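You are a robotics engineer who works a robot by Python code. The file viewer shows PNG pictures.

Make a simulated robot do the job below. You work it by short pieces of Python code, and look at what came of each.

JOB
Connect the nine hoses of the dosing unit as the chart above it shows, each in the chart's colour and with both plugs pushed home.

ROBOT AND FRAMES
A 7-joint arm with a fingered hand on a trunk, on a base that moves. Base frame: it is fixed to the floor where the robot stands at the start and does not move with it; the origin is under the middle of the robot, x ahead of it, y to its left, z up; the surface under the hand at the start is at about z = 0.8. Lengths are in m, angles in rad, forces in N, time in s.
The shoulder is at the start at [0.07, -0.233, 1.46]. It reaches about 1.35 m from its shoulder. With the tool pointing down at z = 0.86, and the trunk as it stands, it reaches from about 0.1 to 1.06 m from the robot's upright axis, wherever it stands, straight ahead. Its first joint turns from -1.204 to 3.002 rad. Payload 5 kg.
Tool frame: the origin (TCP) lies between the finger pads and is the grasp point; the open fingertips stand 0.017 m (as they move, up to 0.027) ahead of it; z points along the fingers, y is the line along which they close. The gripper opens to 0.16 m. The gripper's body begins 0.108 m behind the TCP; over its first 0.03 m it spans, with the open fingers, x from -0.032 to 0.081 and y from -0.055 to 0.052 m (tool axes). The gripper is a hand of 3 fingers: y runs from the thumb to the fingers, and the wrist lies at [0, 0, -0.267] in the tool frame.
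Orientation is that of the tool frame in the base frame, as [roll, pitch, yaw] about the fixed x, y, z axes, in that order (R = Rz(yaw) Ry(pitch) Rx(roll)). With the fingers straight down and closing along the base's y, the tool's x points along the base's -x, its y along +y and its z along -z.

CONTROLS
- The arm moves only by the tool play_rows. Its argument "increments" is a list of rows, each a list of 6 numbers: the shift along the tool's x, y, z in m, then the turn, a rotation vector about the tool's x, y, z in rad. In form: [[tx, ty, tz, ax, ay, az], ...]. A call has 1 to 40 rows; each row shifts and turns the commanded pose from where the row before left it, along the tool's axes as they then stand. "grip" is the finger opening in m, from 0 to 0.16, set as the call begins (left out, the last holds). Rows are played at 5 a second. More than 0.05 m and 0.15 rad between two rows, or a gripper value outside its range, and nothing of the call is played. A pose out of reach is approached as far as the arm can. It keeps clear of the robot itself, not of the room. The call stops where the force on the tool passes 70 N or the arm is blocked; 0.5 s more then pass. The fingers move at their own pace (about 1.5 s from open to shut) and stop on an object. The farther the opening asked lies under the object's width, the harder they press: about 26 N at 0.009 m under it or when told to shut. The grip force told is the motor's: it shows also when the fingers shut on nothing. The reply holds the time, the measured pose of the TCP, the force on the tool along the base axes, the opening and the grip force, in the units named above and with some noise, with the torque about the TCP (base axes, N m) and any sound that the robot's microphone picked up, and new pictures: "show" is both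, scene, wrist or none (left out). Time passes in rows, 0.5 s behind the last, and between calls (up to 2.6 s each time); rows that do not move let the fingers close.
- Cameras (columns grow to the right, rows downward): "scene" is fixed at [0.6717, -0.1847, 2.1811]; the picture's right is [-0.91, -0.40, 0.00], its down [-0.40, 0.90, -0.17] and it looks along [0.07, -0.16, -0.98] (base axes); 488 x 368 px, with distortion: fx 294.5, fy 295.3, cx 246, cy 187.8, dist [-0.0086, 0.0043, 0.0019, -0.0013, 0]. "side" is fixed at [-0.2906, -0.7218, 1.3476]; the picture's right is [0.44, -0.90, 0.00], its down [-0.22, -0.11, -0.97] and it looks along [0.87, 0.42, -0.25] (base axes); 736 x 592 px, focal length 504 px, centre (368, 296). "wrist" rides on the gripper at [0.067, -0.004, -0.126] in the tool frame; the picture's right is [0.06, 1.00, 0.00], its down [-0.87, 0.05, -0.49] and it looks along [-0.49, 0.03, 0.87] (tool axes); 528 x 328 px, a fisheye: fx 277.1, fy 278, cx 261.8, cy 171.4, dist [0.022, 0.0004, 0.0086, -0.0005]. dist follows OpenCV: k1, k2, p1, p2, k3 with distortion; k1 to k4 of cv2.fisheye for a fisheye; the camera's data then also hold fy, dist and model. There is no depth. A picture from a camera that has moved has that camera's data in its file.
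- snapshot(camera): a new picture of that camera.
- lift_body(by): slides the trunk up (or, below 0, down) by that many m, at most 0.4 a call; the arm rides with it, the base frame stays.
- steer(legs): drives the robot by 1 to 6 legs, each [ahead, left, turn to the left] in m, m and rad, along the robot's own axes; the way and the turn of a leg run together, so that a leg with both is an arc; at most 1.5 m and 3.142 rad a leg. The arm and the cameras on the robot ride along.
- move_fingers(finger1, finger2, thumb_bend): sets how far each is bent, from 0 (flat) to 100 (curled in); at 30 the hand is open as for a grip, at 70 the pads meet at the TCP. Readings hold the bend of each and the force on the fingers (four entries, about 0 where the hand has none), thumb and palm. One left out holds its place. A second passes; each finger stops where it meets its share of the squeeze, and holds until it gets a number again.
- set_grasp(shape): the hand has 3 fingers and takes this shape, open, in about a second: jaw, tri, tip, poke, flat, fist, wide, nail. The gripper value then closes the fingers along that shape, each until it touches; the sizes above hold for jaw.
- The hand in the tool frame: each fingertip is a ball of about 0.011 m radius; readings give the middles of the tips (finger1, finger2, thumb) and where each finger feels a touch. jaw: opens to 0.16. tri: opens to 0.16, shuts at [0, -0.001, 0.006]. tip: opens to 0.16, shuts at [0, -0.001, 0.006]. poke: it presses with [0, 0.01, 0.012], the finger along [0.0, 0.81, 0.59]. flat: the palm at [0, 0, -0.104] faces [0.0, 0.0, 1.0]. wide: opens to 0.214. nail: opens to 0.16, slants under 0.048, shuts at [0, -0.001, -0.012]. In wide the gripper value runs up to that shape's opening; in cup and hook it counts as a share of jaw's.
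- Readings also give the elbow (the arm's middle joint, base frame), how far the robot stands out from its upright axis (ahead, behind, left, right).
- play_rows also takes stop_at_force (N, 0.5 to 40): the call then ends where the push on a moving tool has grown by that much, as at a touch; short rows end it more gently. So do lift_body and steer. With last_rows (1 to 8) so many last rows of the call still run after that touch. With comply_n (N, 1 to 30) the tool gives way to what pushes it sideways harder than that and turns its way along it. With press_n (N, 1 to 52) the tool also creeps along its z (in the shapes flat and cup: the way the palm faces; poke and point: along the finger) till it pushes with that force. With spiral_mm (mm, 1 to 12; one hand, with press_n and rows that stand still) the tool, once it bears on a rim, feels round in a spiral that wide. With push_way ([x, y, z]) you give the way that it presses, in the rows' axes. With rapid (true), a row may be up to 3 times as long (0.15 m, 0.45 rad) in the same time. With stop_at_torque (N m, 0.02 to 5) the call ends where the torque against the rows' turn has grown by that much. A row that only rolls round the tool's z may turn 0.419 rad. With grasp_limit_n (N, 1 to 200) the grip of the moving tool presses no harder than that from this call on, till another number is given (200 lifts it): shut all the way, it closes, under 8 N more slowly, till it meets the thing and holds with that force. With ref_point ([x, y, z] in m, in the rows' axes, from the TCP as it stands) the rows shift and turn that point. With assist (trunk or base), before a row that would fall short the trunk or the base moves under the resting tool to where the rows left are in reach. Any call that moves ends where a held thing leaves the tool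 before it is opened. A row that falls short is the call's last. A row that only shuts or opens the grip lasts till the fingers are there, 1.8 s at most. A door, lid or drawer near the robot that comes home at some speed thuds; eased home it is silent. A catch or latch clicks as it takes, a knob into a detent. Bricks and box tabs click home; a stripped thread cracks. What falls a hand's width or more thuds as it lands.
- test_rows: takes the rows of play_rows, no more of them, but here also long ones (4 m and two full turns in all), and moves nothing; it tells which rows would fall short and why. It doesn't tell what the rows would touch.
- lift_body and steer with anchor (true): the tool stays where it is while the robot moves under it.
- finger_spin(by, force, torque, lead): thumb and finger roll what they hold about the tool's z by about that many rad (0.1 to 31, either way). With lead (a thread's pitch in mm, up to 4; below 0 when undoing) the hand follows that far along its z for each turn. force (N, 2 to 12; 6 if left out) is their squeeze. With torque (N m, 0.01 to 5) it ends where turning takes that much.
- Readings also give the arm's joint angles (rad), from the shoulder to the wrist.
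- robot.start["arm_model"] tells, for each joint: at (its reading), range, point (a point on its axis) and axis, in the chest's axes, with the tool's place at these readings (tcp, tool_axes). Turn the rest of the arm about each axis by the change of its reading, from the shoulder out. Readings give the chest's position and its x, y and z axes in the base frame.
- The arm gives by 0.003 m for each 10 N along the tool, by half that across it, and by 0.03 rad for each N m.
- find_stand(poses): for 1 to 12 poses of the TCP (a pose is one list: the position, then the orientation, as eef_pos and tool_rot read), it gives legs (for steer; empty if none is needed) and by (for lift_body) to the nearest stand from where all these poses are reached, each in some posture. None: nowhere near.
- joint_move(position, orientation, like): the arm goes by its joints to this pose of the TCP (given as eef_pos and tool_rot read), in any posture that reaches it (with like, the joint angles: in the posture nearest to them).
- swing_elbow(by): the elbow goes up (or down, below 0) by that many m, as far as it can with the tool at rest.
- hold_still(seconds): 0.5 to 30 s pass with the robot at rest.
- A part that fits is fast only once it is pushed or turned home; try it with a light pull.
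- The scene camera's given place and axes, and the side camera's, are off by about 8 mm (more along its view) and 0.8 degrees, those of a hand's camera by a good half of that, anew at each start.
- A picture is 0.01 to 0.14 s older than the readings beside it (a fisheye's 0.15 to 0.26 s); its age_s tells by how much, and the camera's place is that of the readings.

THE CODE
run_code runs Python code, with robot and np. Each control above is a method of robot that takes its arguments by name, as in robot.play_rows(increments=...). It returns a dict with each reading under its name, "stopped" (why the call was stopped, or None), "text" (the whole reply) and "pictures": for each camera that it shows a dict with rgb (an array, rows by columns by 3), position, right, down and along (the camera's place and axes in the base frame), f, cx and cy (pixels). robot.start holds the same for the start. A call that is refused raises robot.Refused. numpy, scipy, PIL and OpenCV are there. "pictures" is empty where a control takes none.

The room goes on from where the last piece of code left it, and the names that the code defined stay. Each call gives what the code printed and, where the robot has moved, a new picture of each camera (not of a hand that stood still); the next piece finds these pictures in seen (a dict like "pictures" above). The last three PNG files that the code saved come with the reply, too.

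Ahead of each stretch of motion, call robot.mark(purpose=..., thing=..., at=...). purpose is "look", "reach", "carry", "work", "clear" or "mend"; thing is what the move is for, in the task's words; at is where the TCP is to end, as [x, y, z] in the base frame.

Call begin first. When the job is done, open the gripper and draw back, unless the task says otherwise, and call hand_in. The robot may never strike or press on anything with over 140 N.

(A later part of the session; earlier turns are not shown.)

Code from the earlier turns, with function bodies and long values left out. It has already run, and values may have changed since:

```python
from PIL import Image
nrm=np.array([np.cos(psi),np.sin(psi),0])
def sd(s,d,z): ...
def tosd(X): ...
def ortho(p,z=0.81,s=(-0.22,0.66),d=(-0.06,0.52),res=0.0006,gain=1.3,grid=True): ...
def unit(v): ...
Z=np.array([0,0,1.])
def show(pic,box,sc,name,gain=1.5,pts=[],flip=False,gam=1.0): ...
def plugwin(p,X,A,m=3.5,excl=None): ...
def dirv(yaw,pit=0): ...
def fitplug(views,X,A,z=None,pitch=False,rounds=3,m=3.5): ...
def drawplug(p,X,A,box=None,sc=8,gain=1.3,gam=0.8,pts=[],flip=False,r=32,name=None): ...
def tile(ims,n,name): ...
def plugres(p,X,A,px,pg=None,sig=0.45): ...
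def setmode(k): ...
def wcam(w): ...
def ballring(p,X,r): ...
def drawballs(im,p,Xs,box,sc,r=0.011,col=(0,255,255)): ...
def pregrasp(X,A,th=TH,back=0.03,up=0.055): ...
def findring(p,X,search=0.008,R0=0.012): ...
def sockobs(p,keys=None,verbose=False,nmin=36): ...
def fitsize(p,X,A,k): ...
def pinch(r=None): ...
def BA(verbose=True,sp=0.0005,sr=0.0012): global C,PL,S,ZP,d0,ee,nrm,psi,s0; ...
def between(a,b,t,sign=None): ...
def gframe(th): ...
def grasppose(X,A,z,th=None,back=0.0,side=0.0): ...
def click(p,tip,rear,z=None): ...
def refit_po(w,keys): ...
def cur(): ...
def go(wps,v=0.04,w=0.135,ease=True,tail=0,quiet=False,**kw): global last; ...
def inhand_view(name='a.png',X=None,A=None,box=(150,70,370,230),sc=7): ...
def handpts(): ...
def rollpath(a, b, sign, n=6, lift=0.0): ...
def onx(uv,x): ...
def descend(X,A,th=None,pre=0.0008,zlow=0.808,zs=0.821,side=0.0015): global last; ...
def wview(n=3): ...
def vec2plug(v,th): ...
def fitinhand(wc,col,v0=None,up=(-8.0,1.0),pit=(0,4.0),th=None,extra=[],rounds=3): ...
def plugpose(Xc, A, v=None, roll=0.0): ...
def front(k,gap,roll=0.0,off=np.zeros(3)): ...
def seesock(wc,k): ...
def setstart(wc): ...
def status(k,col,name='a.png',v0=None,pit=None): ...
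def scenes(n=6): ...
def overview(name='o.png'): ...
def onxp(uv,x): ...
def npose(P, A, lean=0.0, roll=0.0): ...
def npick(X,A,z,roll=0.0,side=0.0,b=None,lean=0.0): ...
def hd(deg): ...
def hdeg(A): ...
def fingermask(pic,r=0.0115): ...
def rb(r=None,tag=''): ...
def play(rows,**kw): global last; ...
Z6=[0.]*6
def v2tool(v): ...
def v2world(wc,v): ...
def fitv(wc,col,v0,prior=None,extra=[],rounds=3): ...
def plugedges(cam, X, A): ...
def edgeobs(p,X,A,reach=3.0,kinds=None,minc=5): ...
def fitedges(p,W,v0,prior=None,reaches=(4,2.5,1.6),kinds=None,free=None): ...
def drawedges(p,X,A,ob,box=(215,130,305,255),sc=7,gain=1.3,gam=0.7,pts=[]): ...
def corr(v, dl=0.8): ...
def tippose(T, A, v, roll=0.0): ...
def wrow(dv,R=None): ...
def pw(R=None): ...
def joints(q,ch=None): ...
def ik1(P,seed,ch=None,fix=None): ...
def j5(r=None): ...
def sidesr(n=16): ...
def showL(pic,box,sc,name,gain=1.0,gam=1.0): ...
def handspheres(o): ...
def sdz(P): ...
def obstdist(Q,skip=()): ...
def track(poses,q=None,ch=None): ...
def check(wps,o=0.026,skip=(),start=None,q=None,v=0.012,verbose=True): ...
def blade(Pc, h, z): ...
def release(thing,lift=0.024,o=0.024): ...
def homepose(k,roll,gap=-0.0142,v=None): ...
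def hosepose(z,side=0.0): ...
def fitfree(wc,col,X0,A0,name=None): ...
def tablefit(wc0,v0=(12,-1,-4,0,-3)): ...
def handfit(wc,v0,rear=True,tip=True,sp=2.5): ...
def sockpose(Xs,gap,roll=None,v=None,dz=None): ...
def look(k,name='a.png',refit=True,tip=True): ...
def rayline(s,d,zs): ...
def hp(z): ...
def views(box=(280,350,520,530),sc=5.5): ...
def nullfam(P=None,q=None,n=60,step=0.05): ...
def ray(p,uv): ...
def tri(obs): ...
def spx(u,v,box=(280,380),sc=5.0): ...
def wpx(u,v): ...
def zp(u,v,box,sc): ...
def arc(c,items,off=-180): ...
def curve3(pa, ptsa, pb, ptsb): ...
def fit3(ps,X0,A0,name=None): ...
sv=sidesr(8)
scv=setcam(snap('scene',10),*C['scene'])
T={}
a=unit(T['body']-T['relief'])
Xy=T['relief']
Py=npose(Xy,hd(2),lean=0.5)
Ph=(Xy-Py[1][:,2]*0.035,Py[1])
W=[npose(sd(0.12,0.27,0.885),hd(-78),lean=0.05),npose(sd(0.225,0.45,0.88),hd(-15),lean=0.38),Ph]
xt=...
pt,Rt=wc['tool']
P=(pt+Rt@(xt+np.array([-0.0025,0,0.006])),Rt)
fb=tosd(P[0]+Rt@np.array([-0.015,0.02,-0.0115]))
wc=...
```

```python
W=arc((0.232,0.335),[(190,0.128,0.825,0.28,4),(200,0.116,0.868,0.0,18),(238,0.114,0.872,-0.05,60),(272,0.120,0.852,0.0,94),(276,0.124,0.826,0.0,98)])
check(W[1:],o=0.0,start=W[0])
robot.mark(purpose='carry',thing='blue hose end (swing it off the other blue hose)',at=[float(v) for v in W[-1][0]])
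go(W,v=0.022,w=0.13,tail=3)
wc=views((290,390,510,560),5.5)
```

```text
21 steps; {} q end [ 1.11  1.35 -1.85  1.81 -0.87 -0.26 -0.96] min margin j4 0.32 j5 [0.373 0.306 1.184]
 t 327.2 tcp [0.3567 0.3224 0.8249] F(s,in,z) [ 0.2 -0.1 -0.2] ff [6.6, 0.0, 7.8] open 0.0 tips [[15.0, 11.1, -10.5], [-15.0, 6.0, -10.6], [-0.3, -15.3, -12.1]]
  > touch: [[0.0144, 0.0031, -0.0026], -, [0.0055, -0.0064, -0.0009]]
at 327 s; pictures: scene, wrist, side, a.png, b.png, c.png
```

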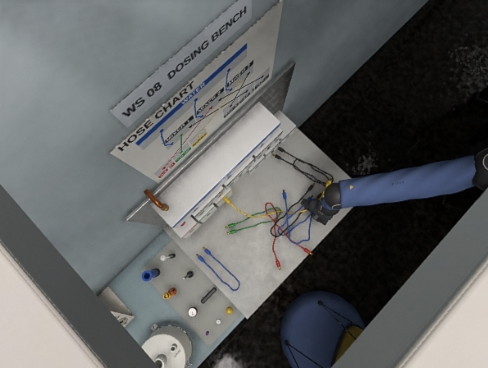

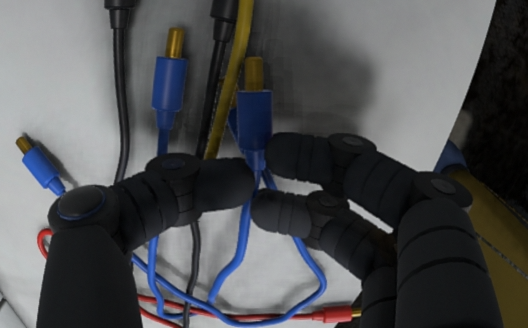

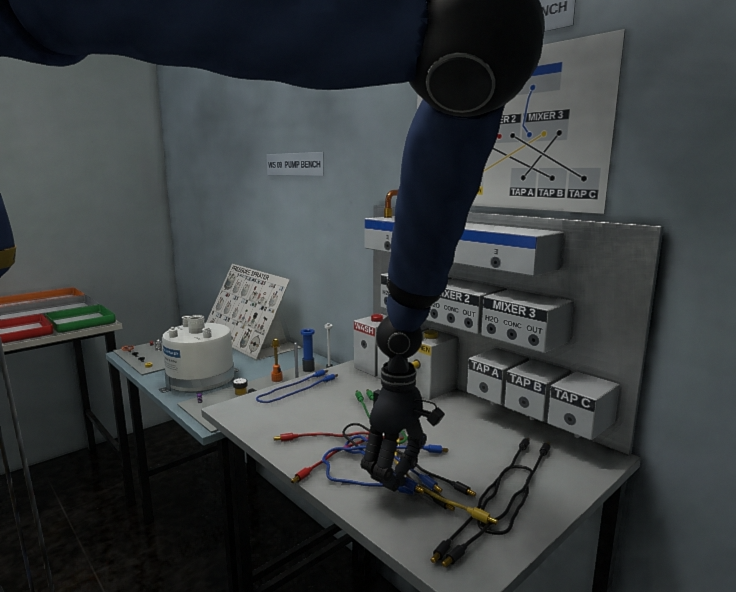

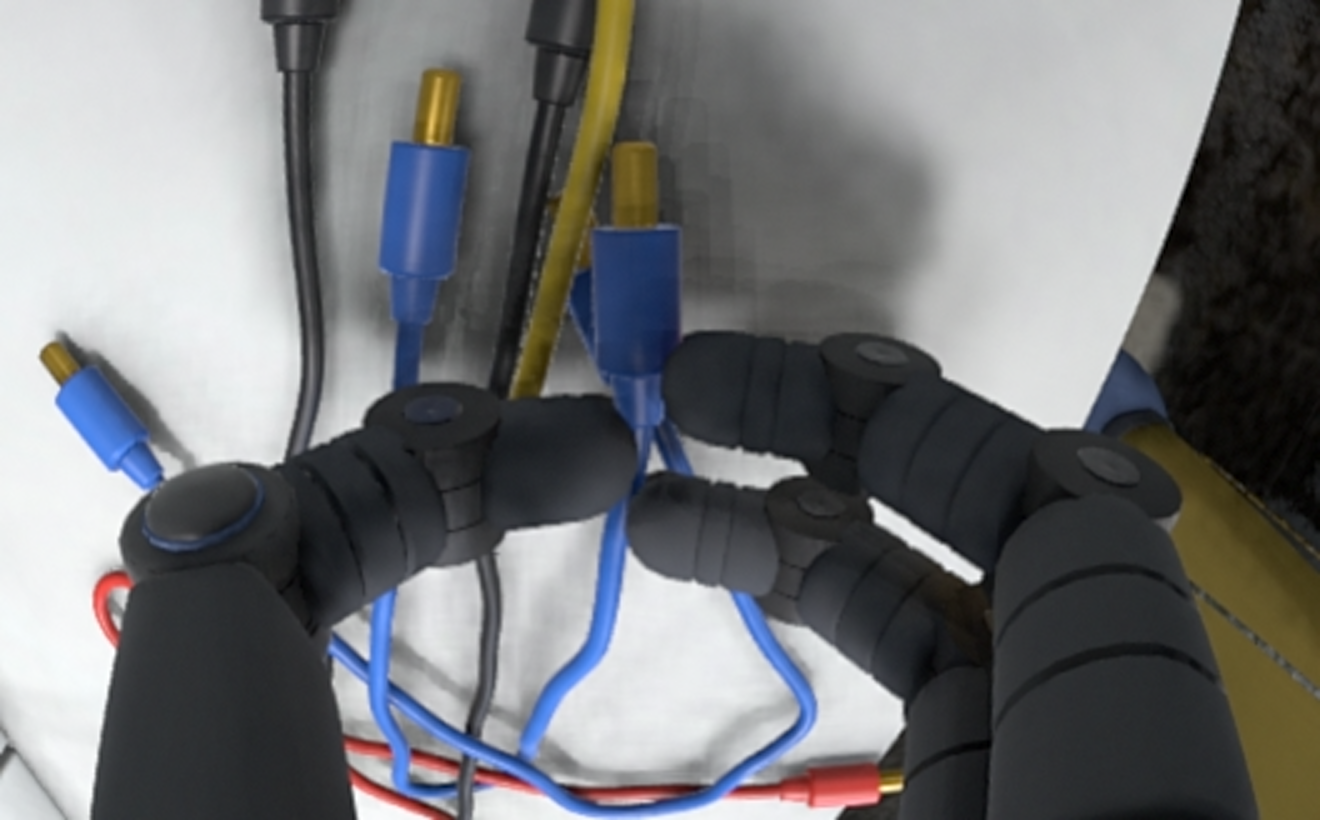

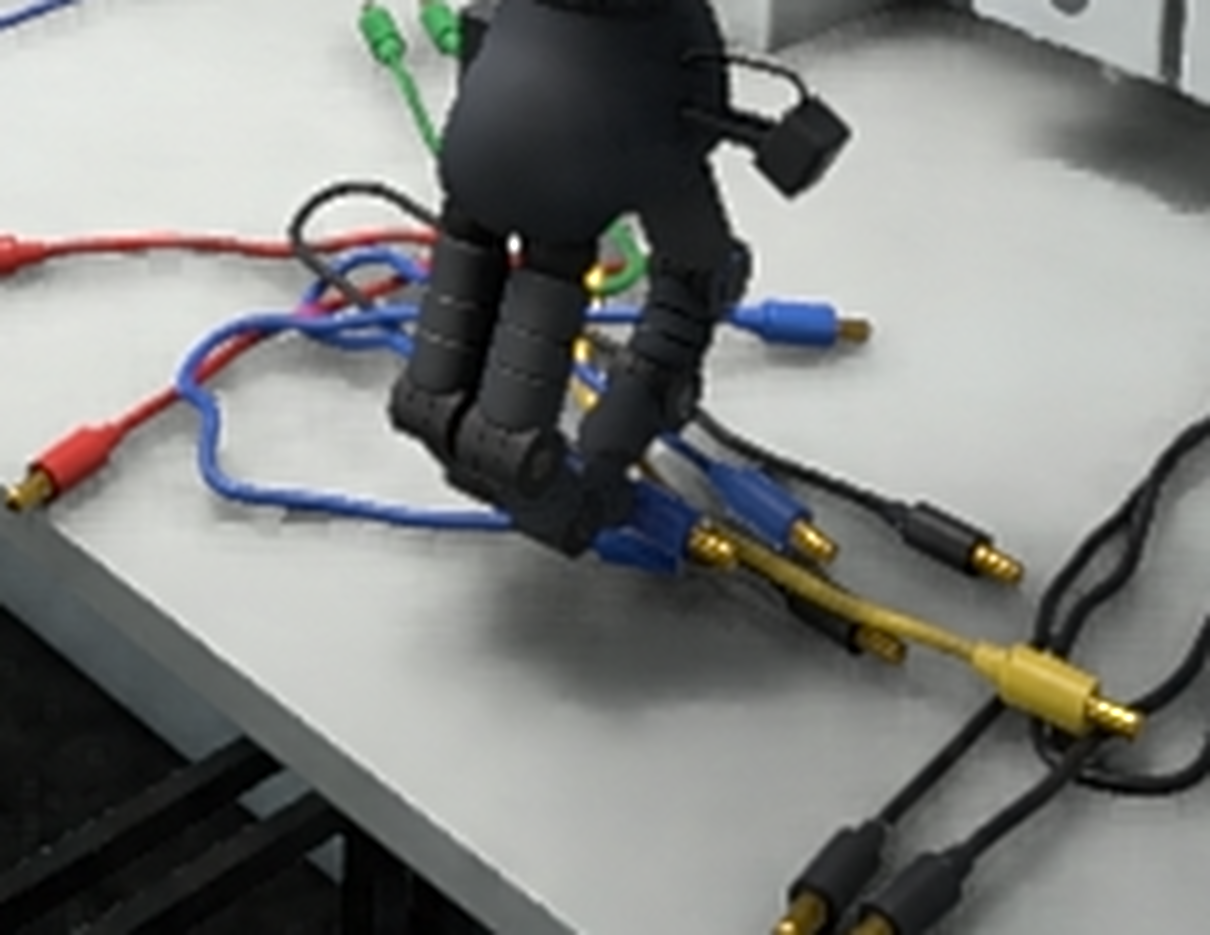

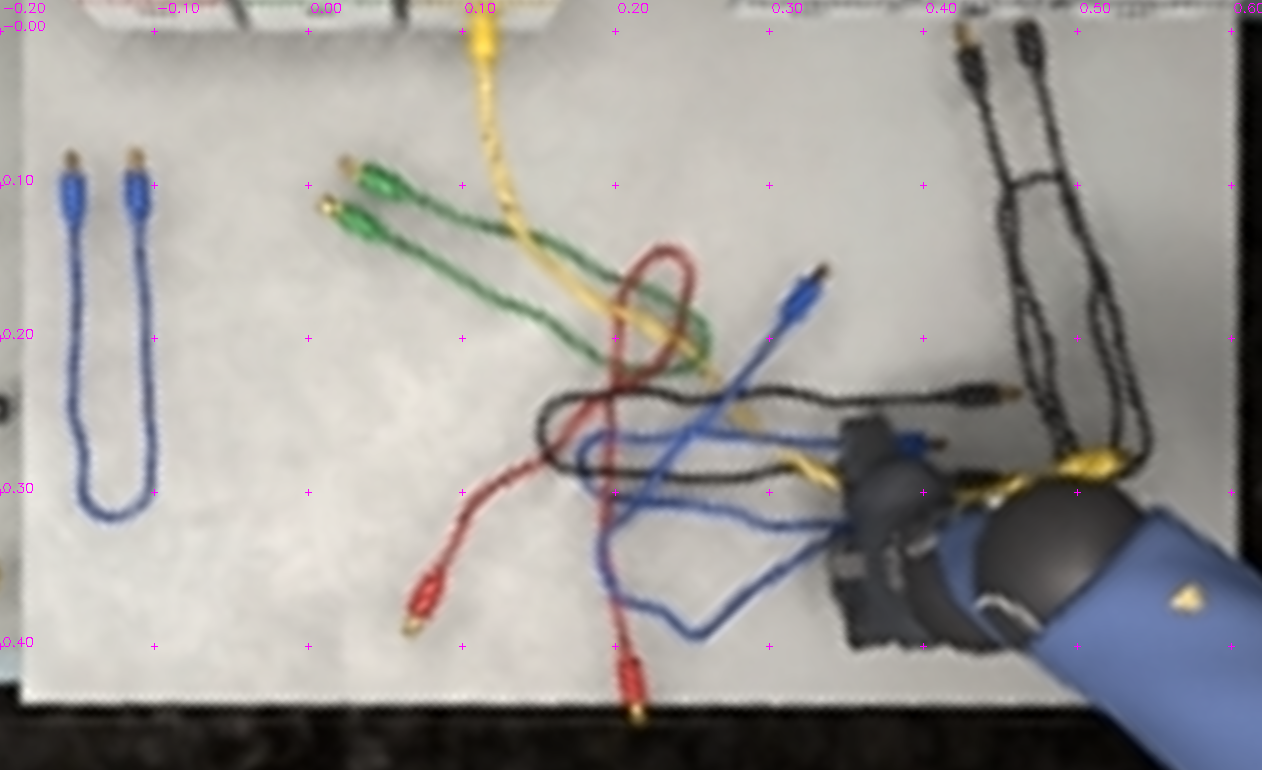

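```python
go([npose(sd(0.352,0.311,0.825),hd(97))],v=0.008)
robot.mark(purpose='clear',thing='blue hose end',at=[float(v) for v in sd(0.352,0.311,0.86)])
play([Z6,Z6,wrow(Z*0.012),wrow(Z*0.022)],grip=0.018)
robot.mark(purpose='reach',thing='blue hose B2 (other end)',at=[float(v) for v in sd(0.345,0.267,0.808)])
go([npose(sd(0.345,0.267,0.856),hd(90))],v=0.025,tail=3)
wc=views((290,390,510,560),5.5)
```

```text
t 328.3 tcp [0.3513 0.3112 0.8247] F(s,in,z) [-0.7 -0.3 -0.1] ff [6.5, 0.1, 7.7] open 0.0 tips [[15.0, 11.1, -10.5], [-15.0, 6.0, -10.6], [-0.3, -15.3, -12.1]]
  > touch: [[0.0148, 0.0042, -0.0025], -, [0.0063, -0.0076, -0.0003]]
 t 330.4 tcp [0.3505 0.3105 0.8587] F(s,in,z) [ 0.1  0.2 -0.3] ff [0.1, 0.0, 0.0] open 0.0171 tips [[15.7, 19.7, -10.7], [-15.3, 19.9, -12.3], [-0.2, -21.6, -12.6]]
 t 331.6 tcp [0.3452 0.2684 0.8575] F(s,in,z) [-0.  0.  0.] ff [0.0, 0.0, 0.1] open 0.0171 tips [[15.7, 19.7, -10.7], [-15.3, 19.9, -12.3], [-0.2, -21.6, -12.6]]
at 332 s; pictures: scene, wrist, side, a.png, b.png, c.png
```

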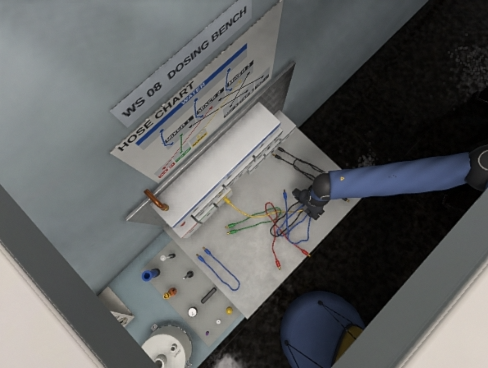

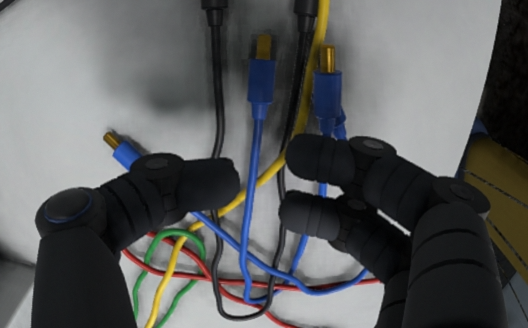

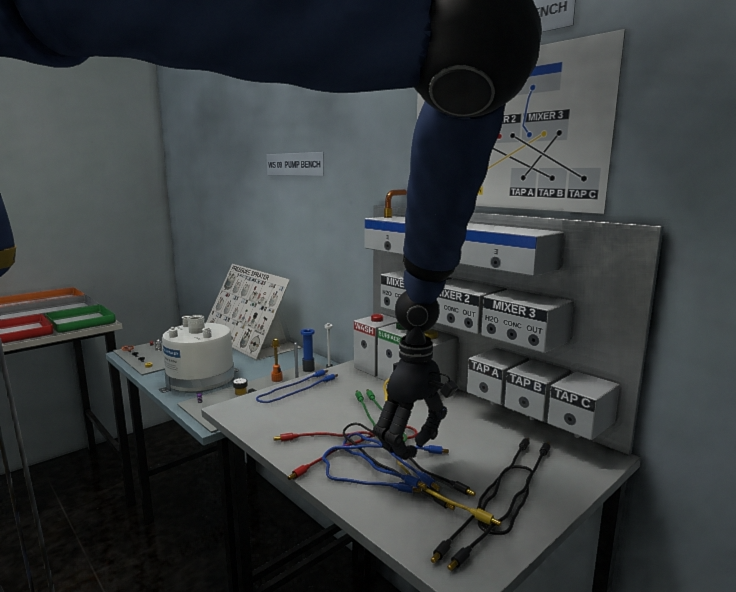

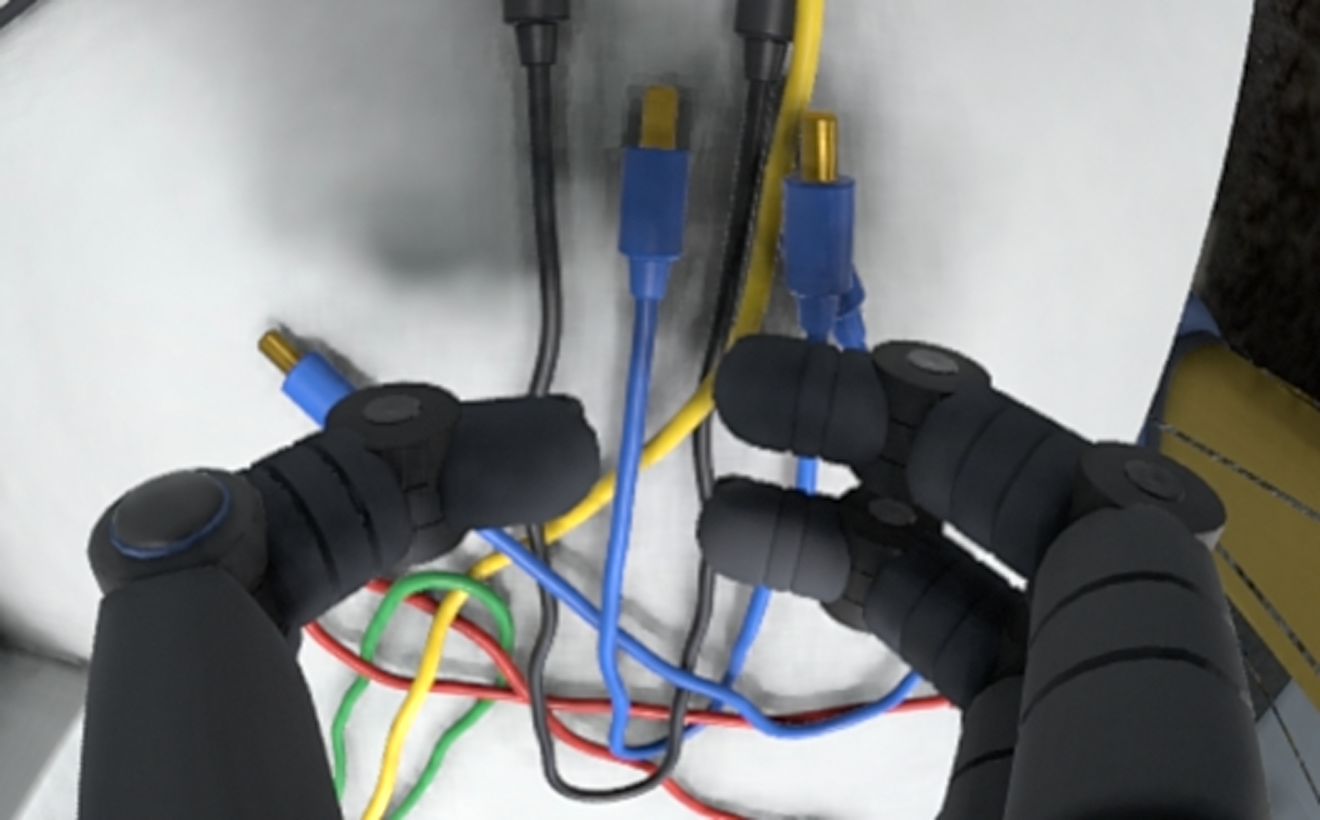

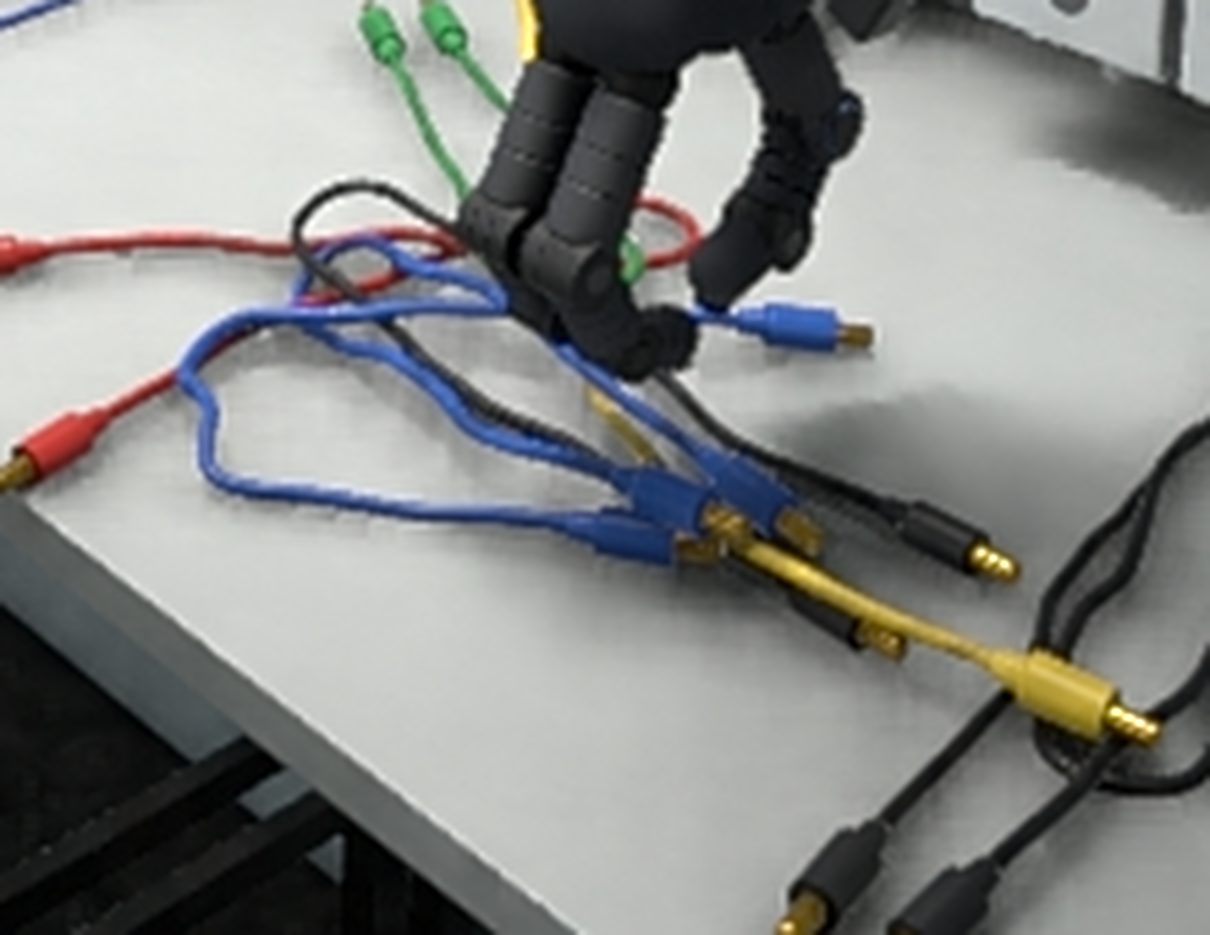

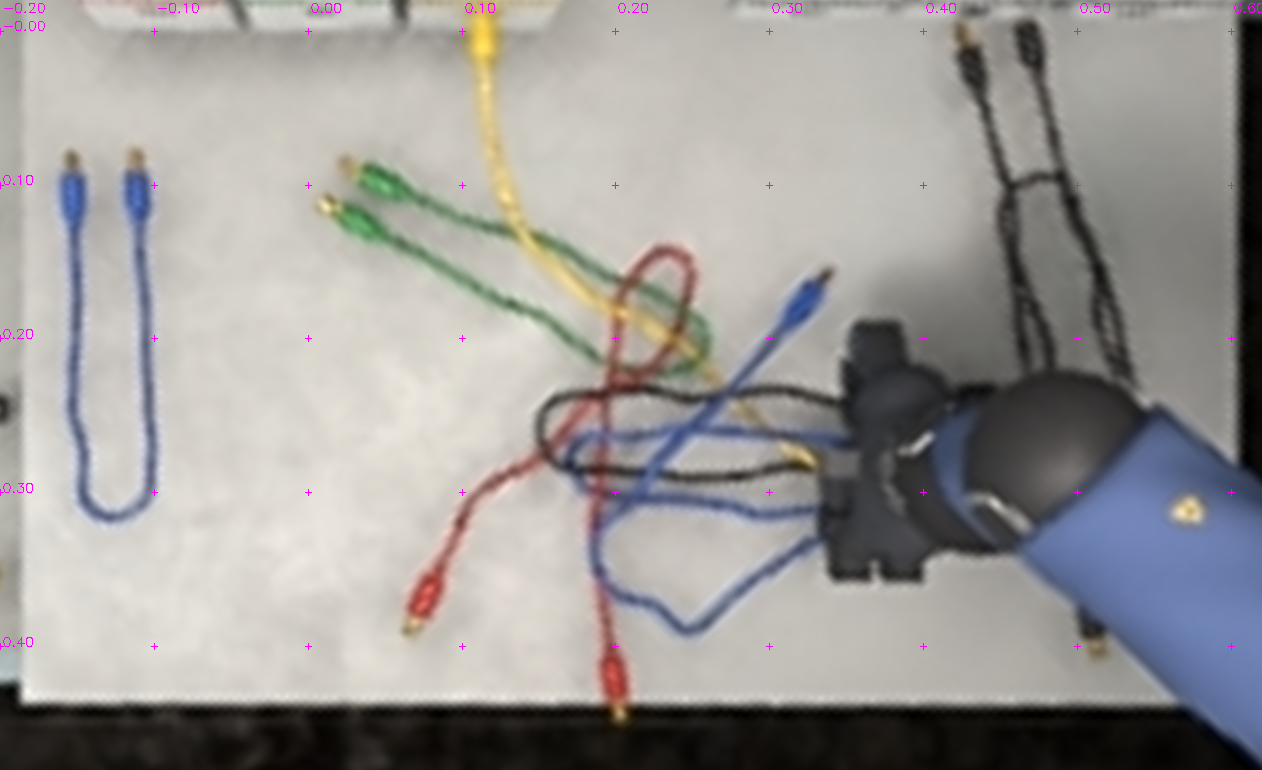

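```python
sv=sidesr(6); sb=lambda L:[zp(*u,(290,390),5.5) for u in L]
print('B2a'); _=curve3(wc,[wpx(*u) for u in [(655,200),(648,298),(640,380),(627,470),(615,570)]],sv,sb([(580,362),(620,392),(660,420),(700,452),(755,492)]))
print('Y'); _=curve3(wc,[wpx(*u) for u in [(810,0),(790,120),(755,300),(712,395),(650,455),(600,495)]],sv,sb([(600,402),(630,435),(652,458),(770,562),(850,600)]))
print('B2b'); _=curve3(wc,[wpx(*u) for u in [(820,120),(818,240),(817,335),(806,470),(760,600)]],sv,sb([(500,440),(560,455),(610,475),(670,500)]))
```

```text
B2a
[0.2964 0.2634 0.819 ] 0.51
[0.3177 0.2652 0.8178] 0.18
[0.338  0.2667 0.8172] 0.11
[0.3571 0.2675 0.8145] 0.59
[0.3811 0.2668 0.8109] 3.21
Y
[0.3157 0.273  0.8163] 0.16
[0.3434 0.2873 0.8229] 0.37
[0.3574 0.2915 0.8229] 0.19
[0.414  0.2977 0.8163] 0.41
[0.4409 0.2911 0.8139] 25.18
B2b
[0.3088 0.3142 0.816 ] 0.71
[0.3337 0.3106 0.8208] 0.17
[0.3545 0.3084 0.8226] 0.28
[0.3779 0.3049 0.8235] 0.42
at 332 s; pictures: none, as the robot has not moved
```

```python
setstart(wc); Pc=sd(0.353,0.2662,0.8115); P=npose(Pc,hd(88),lean=0.08,roll=0.15)
go([npose(Pc+Z*0.025,hd(88),lean=0.06,roll=0.12),P],v=0.016,tail=1,grip=0.014)
play([Z6]*1,grip=0.0,grasp_limit_n=10); play([Z6]*1)
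robot.mark(purpose='carry',thing='blue hose end (swing it over the other blue plug)',at=[float(v) for v in sd(0.255,0.12,0.82)])
go([npose(Pc+Z*0.02+nrm*0.003,hd(89),lean=0.0,roll=0.1),npose(sd(0.343,0.245,0.868),hd(97),lean=-0.12)],v=0.018,tail=3)
wc=views((290,370,510,540),5.5)
```

```text
t 333.5 tcp [0.3559 0.264  0.8159] F(s,in,z) [-0.2  0.8 18.4] ff [18.2, 0.0, 0.0] open 0.015 tips [[14.2, 17.4, -12.3], [-14.6, 16.9, -12.2], [-0.3, -18.9, -13.5]]
  > touch: [[0.0172, 0.0432, -0.0093], -, -]
 t 334.8 tcp [0.356  0.2664 0.8097] F(s,in,z) [-0.5  0.8 12.7] ff [1.2, 0.0, 2.8] open 0.0 tips [[14.9, 16.0, -10.3], [-14.8, 3.8, -10.4], [0.3, -8.6, -13.2]]
  > touch: [[0.0149, 0.0091, -0.0003], -, [0.0003, -0.0011, -0.006]]
 t 335.2 tcp [0.356  0.2663 0.8101] F(s,in,z) [-0.4 -0.2  2.3] ff [1.5, 0.1, 0.0] open 0.0 tips [[15.1, 15.0, -13.1], [-14.8, 3.8, -10.4], [1.0, -7.9, -13.7]]
  > touch: [[0.0203, 0.0068, -0.0039], -, -]
 t 337.1 tcp [0.3429 0.2447 0.8688] F(s,in,z) [-0.5  0.2 -0.1] ff [0.0, 0.1, 0.1] open 0.0 tips [[14.4, 10.1, -14.2], [-15.2, 5.2, -12.5], [-0.3, -4.6, -15.2]]
at 337 s; pictures: scene, wrist, side, a.png, b.png, c.png
```

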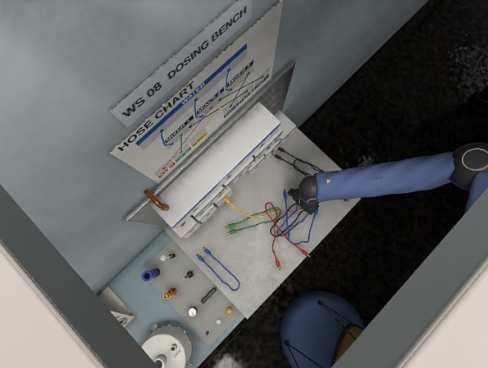

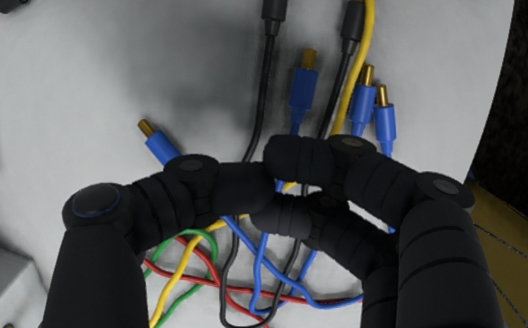

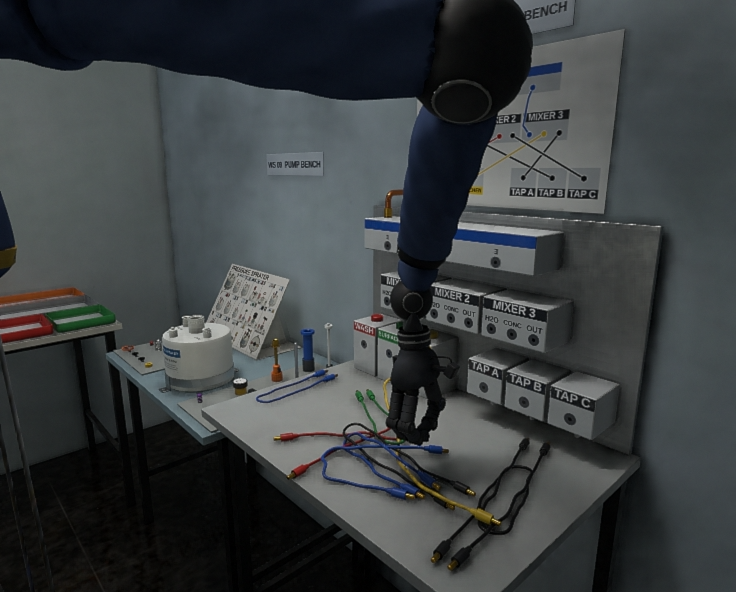

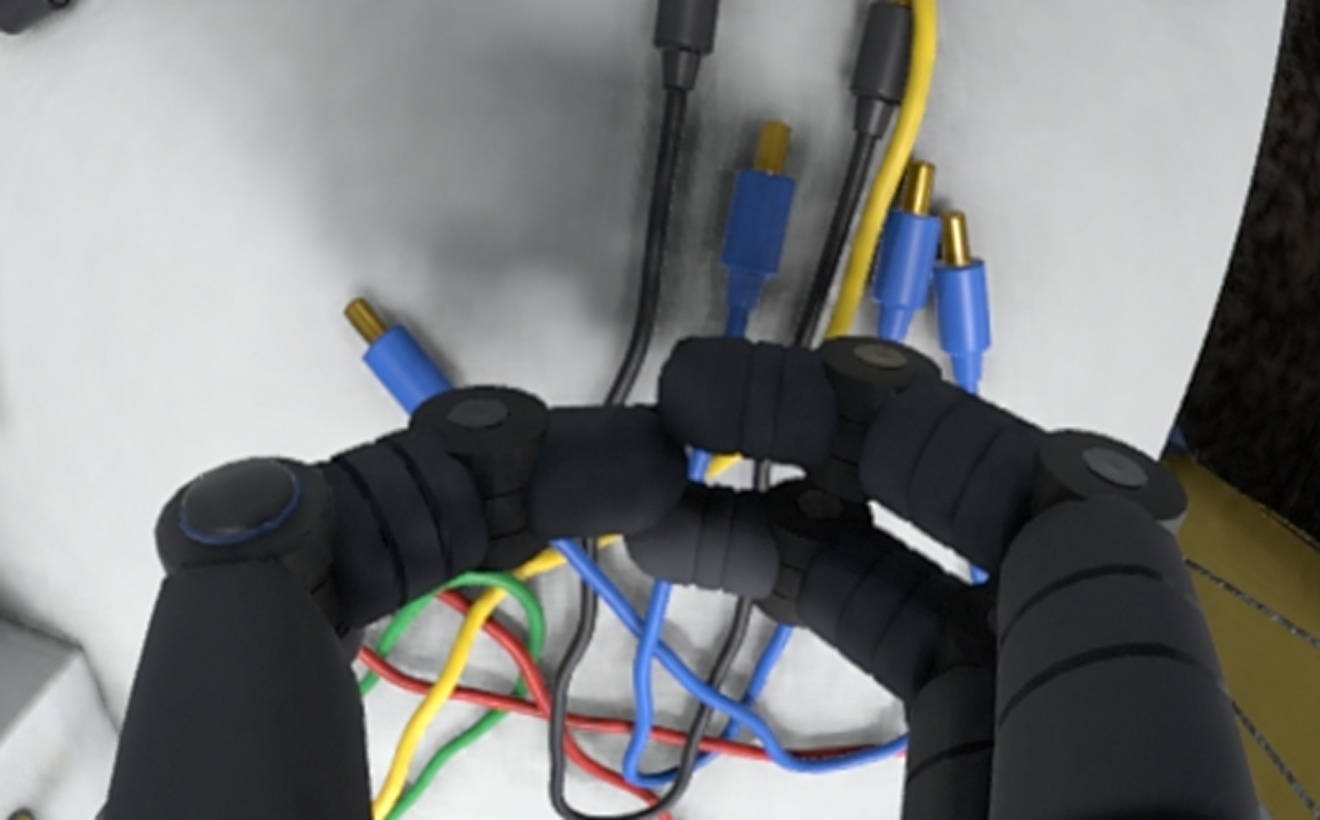

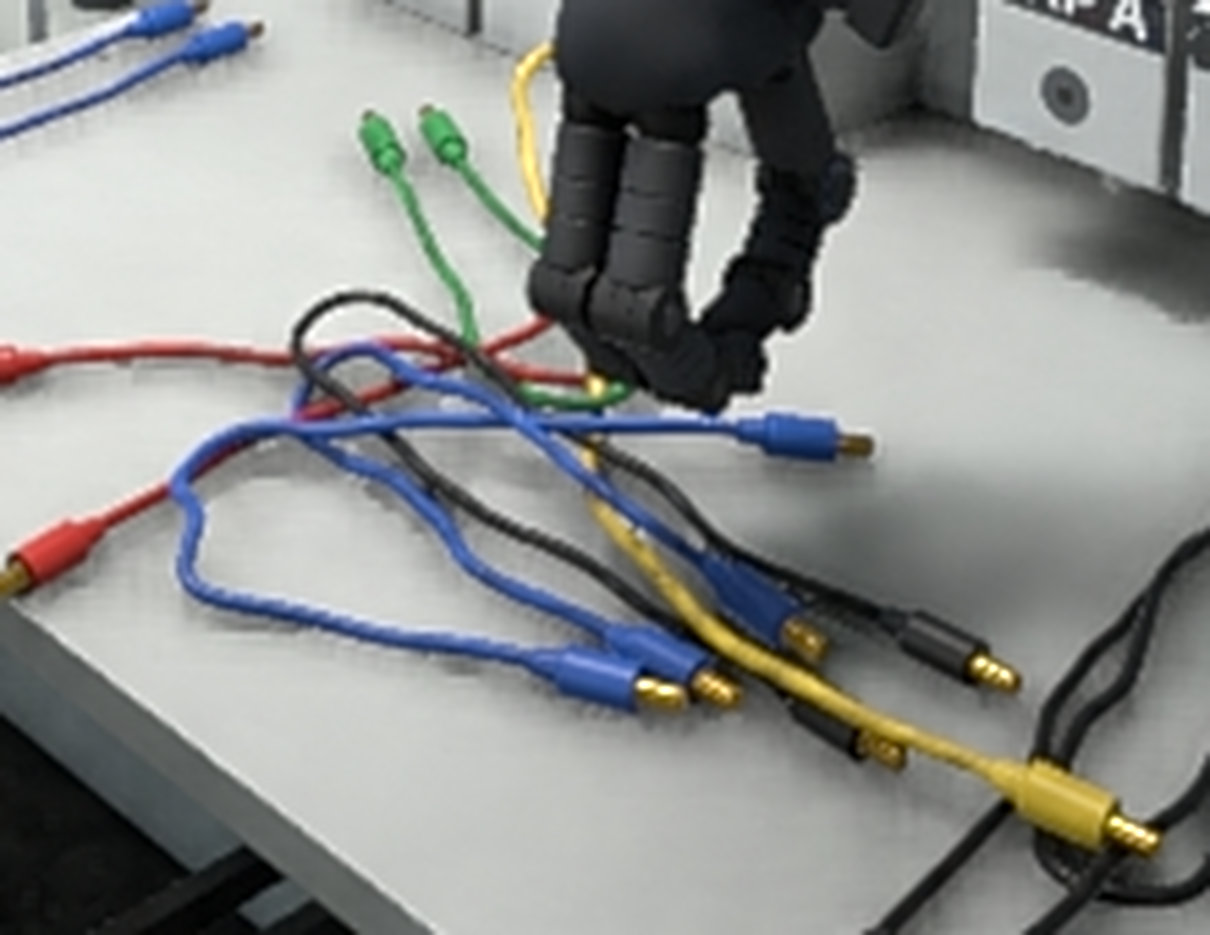

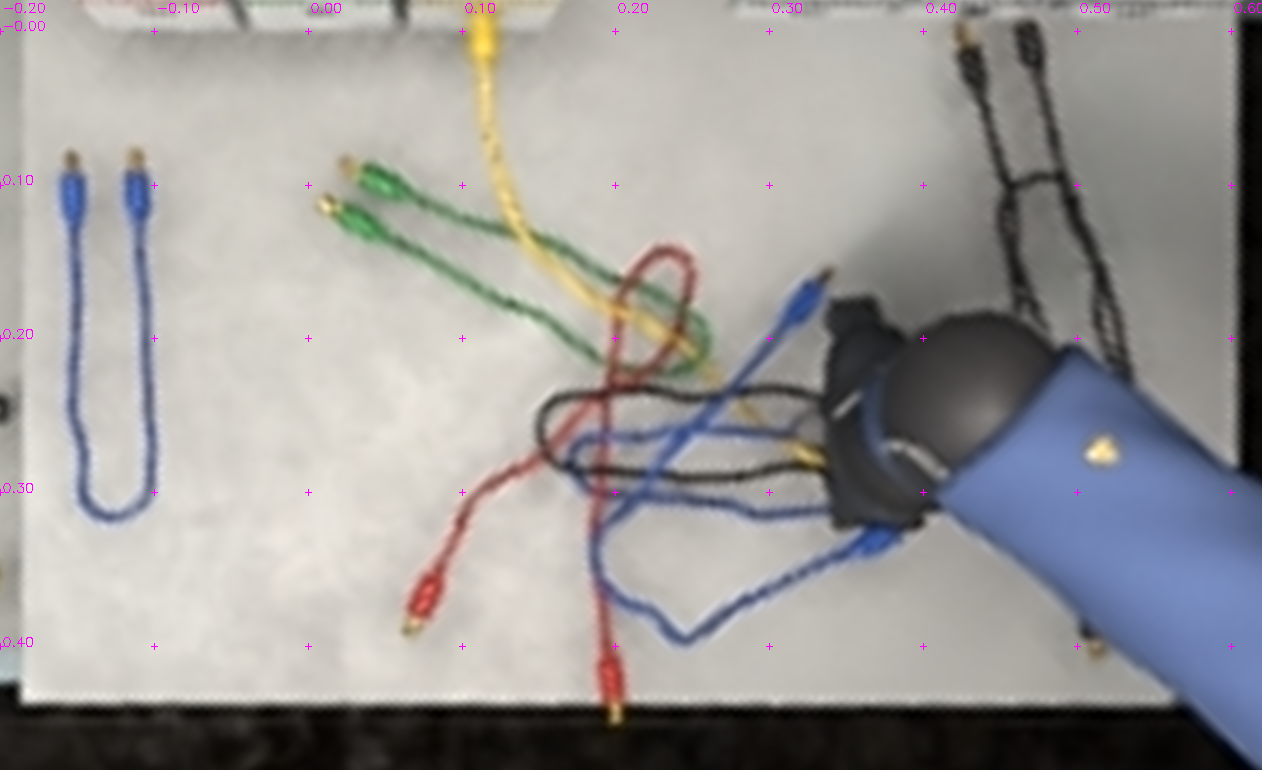

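```python
sv=sidesr(6); sb=lambda L:[zp(*u,(290,370),5.5) for u in L]
Q=curve3(wc,[wpx(*u) for u in [(760,220),(738,310),(700,460),(660,590)]],sv,sb([(620,500),(660,532),(700,562)]))
setstart(wc); dq=np.interp(0.35,[tosd(q)[0] for q in Q],[tosd(q)[1] for q in Q]); Pc=sd(0.349,dq-0.0005,0.808); P=npose(Pc,hd(88),lean=0.05,roll=0.10)
robot.mark(purpose='mend',thing='blue hose B2 (grip again)',at=[float(v) for v in Pc])
go([npose(Pc+Z*0.028,hd(88),lean=0.03,roll=0.08)],v=0.02,grip=0.014,quiet=True)
go([P],v=0.014,tail=1,stop_at_force=5)
play([Z6]*1,grip=0.0,grasp_limit_n=10); play([Z6]*1)
wc=wview(); show(wc,(100,0,428,300),4,'a.png',1.2,gam=0.8)
```

```text
[0.3168 0.2643 0.8178] 0.77
[0.3373 0.2659 0.8157] 0.57
[0.3562 0.2664 0.8136] 0.06
 t 339.8 tcp [0.3498 0.2648 0.8083] F(s,in,z) [ 0.8 -0.9  0.5] ff [0.0, 0.0, 0.0] open 0.0133 tips [[15.2, 16.8, -11.2], [-15.5, 18.1, -10.5], [0.0, -18.3, -12.5]]
 t 341.1 tcp [0.3497 0.2649 0.8088] F(s,in,z) [ 0.1 -0.7  0.8] ff [1.0, 0.1, 0.1] open 0.0 tips [[14.9, 10.9, -11.6], [-14.8, 9.3, -10.0], [0.2, -13.0, -12.1]]
  > touch: [[0.0206, 0.0051, -0.0024], -, -]
 t 341.8 tcp [0.3496 0.2647 0.8085] F(s,in,z) [ 0.1 -0.4  1.2] ff [3.1, 0.0, 0.3] open 0.0 tips [[15.2, 7.9, -10.1], [-14.6, 9.7, -11.0], [-0.4, -12.2, -13.1]]
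  > touch: [[0.0189, 0.001, -0.0038], -, [0.0073, -0.0058, -0.0066]]
at 342 s; pictures: scene, wrist, side, a.png
```

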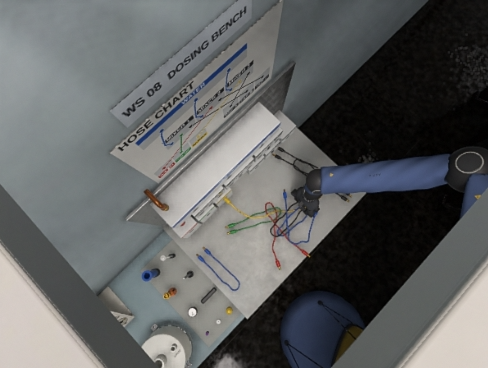

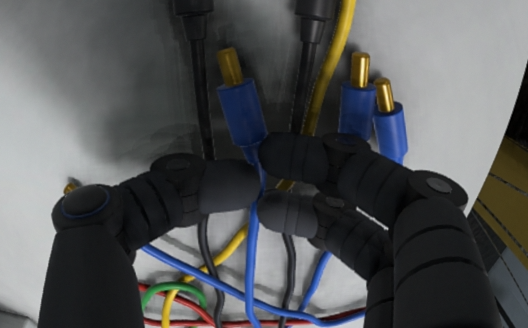

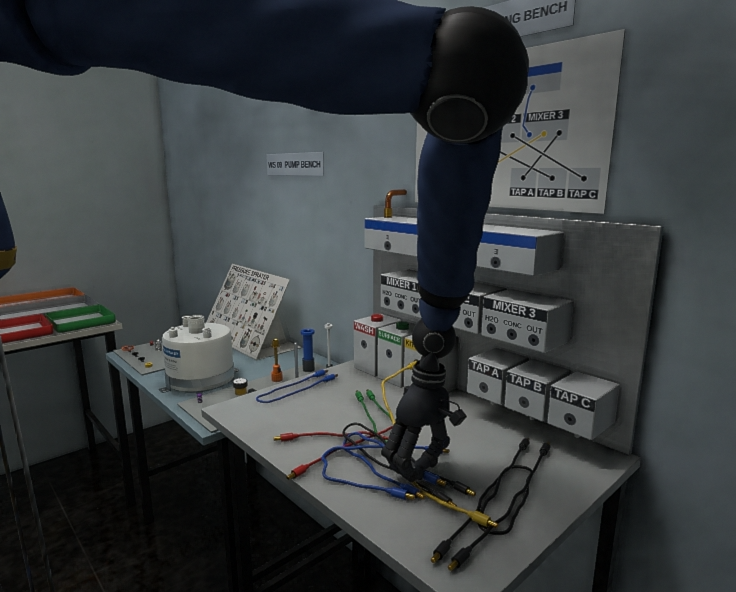

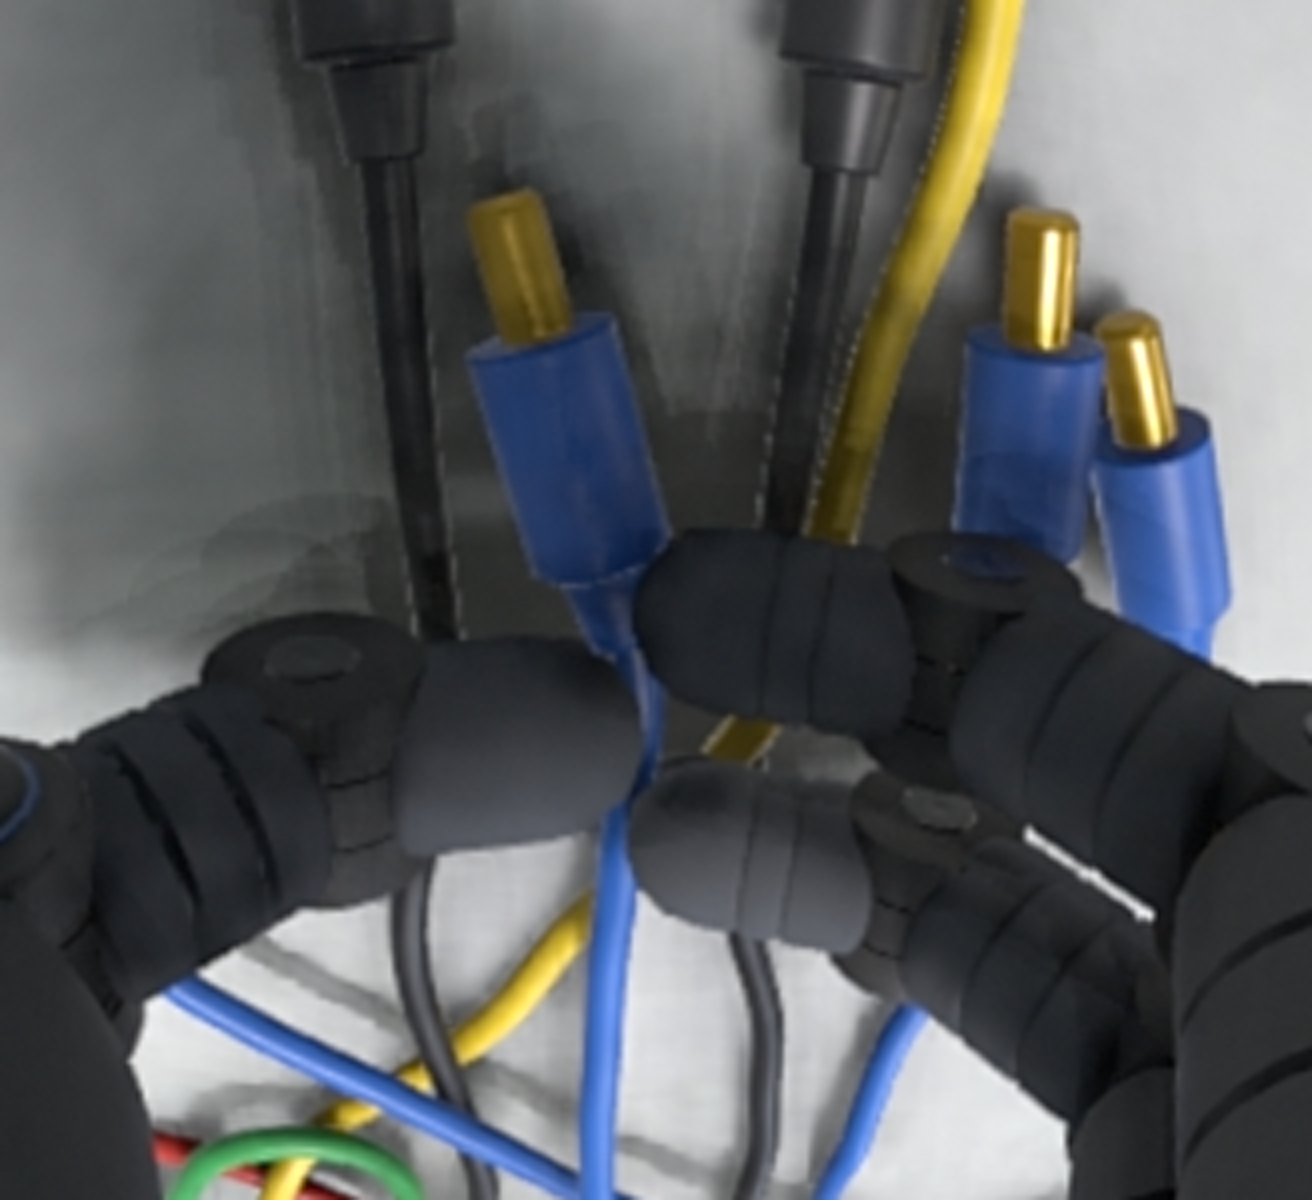

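```python
robot.mark(purpose='carry',thing='blue hose end (swing it over the other blue plug)',at=[float(v) for v in sd(0.25,0.12,0.825)])
W=arc((0.18,0.265),[(270,0.168,0.828,0.0,90),(280,0.158,0.872,-0.1,99),(308,0.156,0.878,-0.08,128),(332,0.158,0.86,0.0,153),(335,0.162,0.835,0.0,156)])
check(W,o=0.0)
go(W,v=0.022,w=0.13,tail=3)
wc=views((290,370,510,540),5.5)
```

```text
21 steps; {'table': (20, 'thumb', 0)} q end [ 1.32  1.01 -1.96  1.4  -0.96 -0.04 -1.94] min margin j5 0.39 j5 [0.251 0.116 1.196]
 t 345.5 tcp [0.2479 0.119  0.8342] F(s,in,z) [-0.1 -0.5 -0.4] ff [2.9, 0.1, 0.3] open 0.0 tips [[15.2, 7.9, -10.1], [-14.6, 9.7, -11.0], [-0.4, -12.2, -13.1]]
  > touch: [[0.0189, 0.0014, -0.003], -, -]
at 346 s; pictures: scene, wrist, side, a.png, b.png, c.png
```

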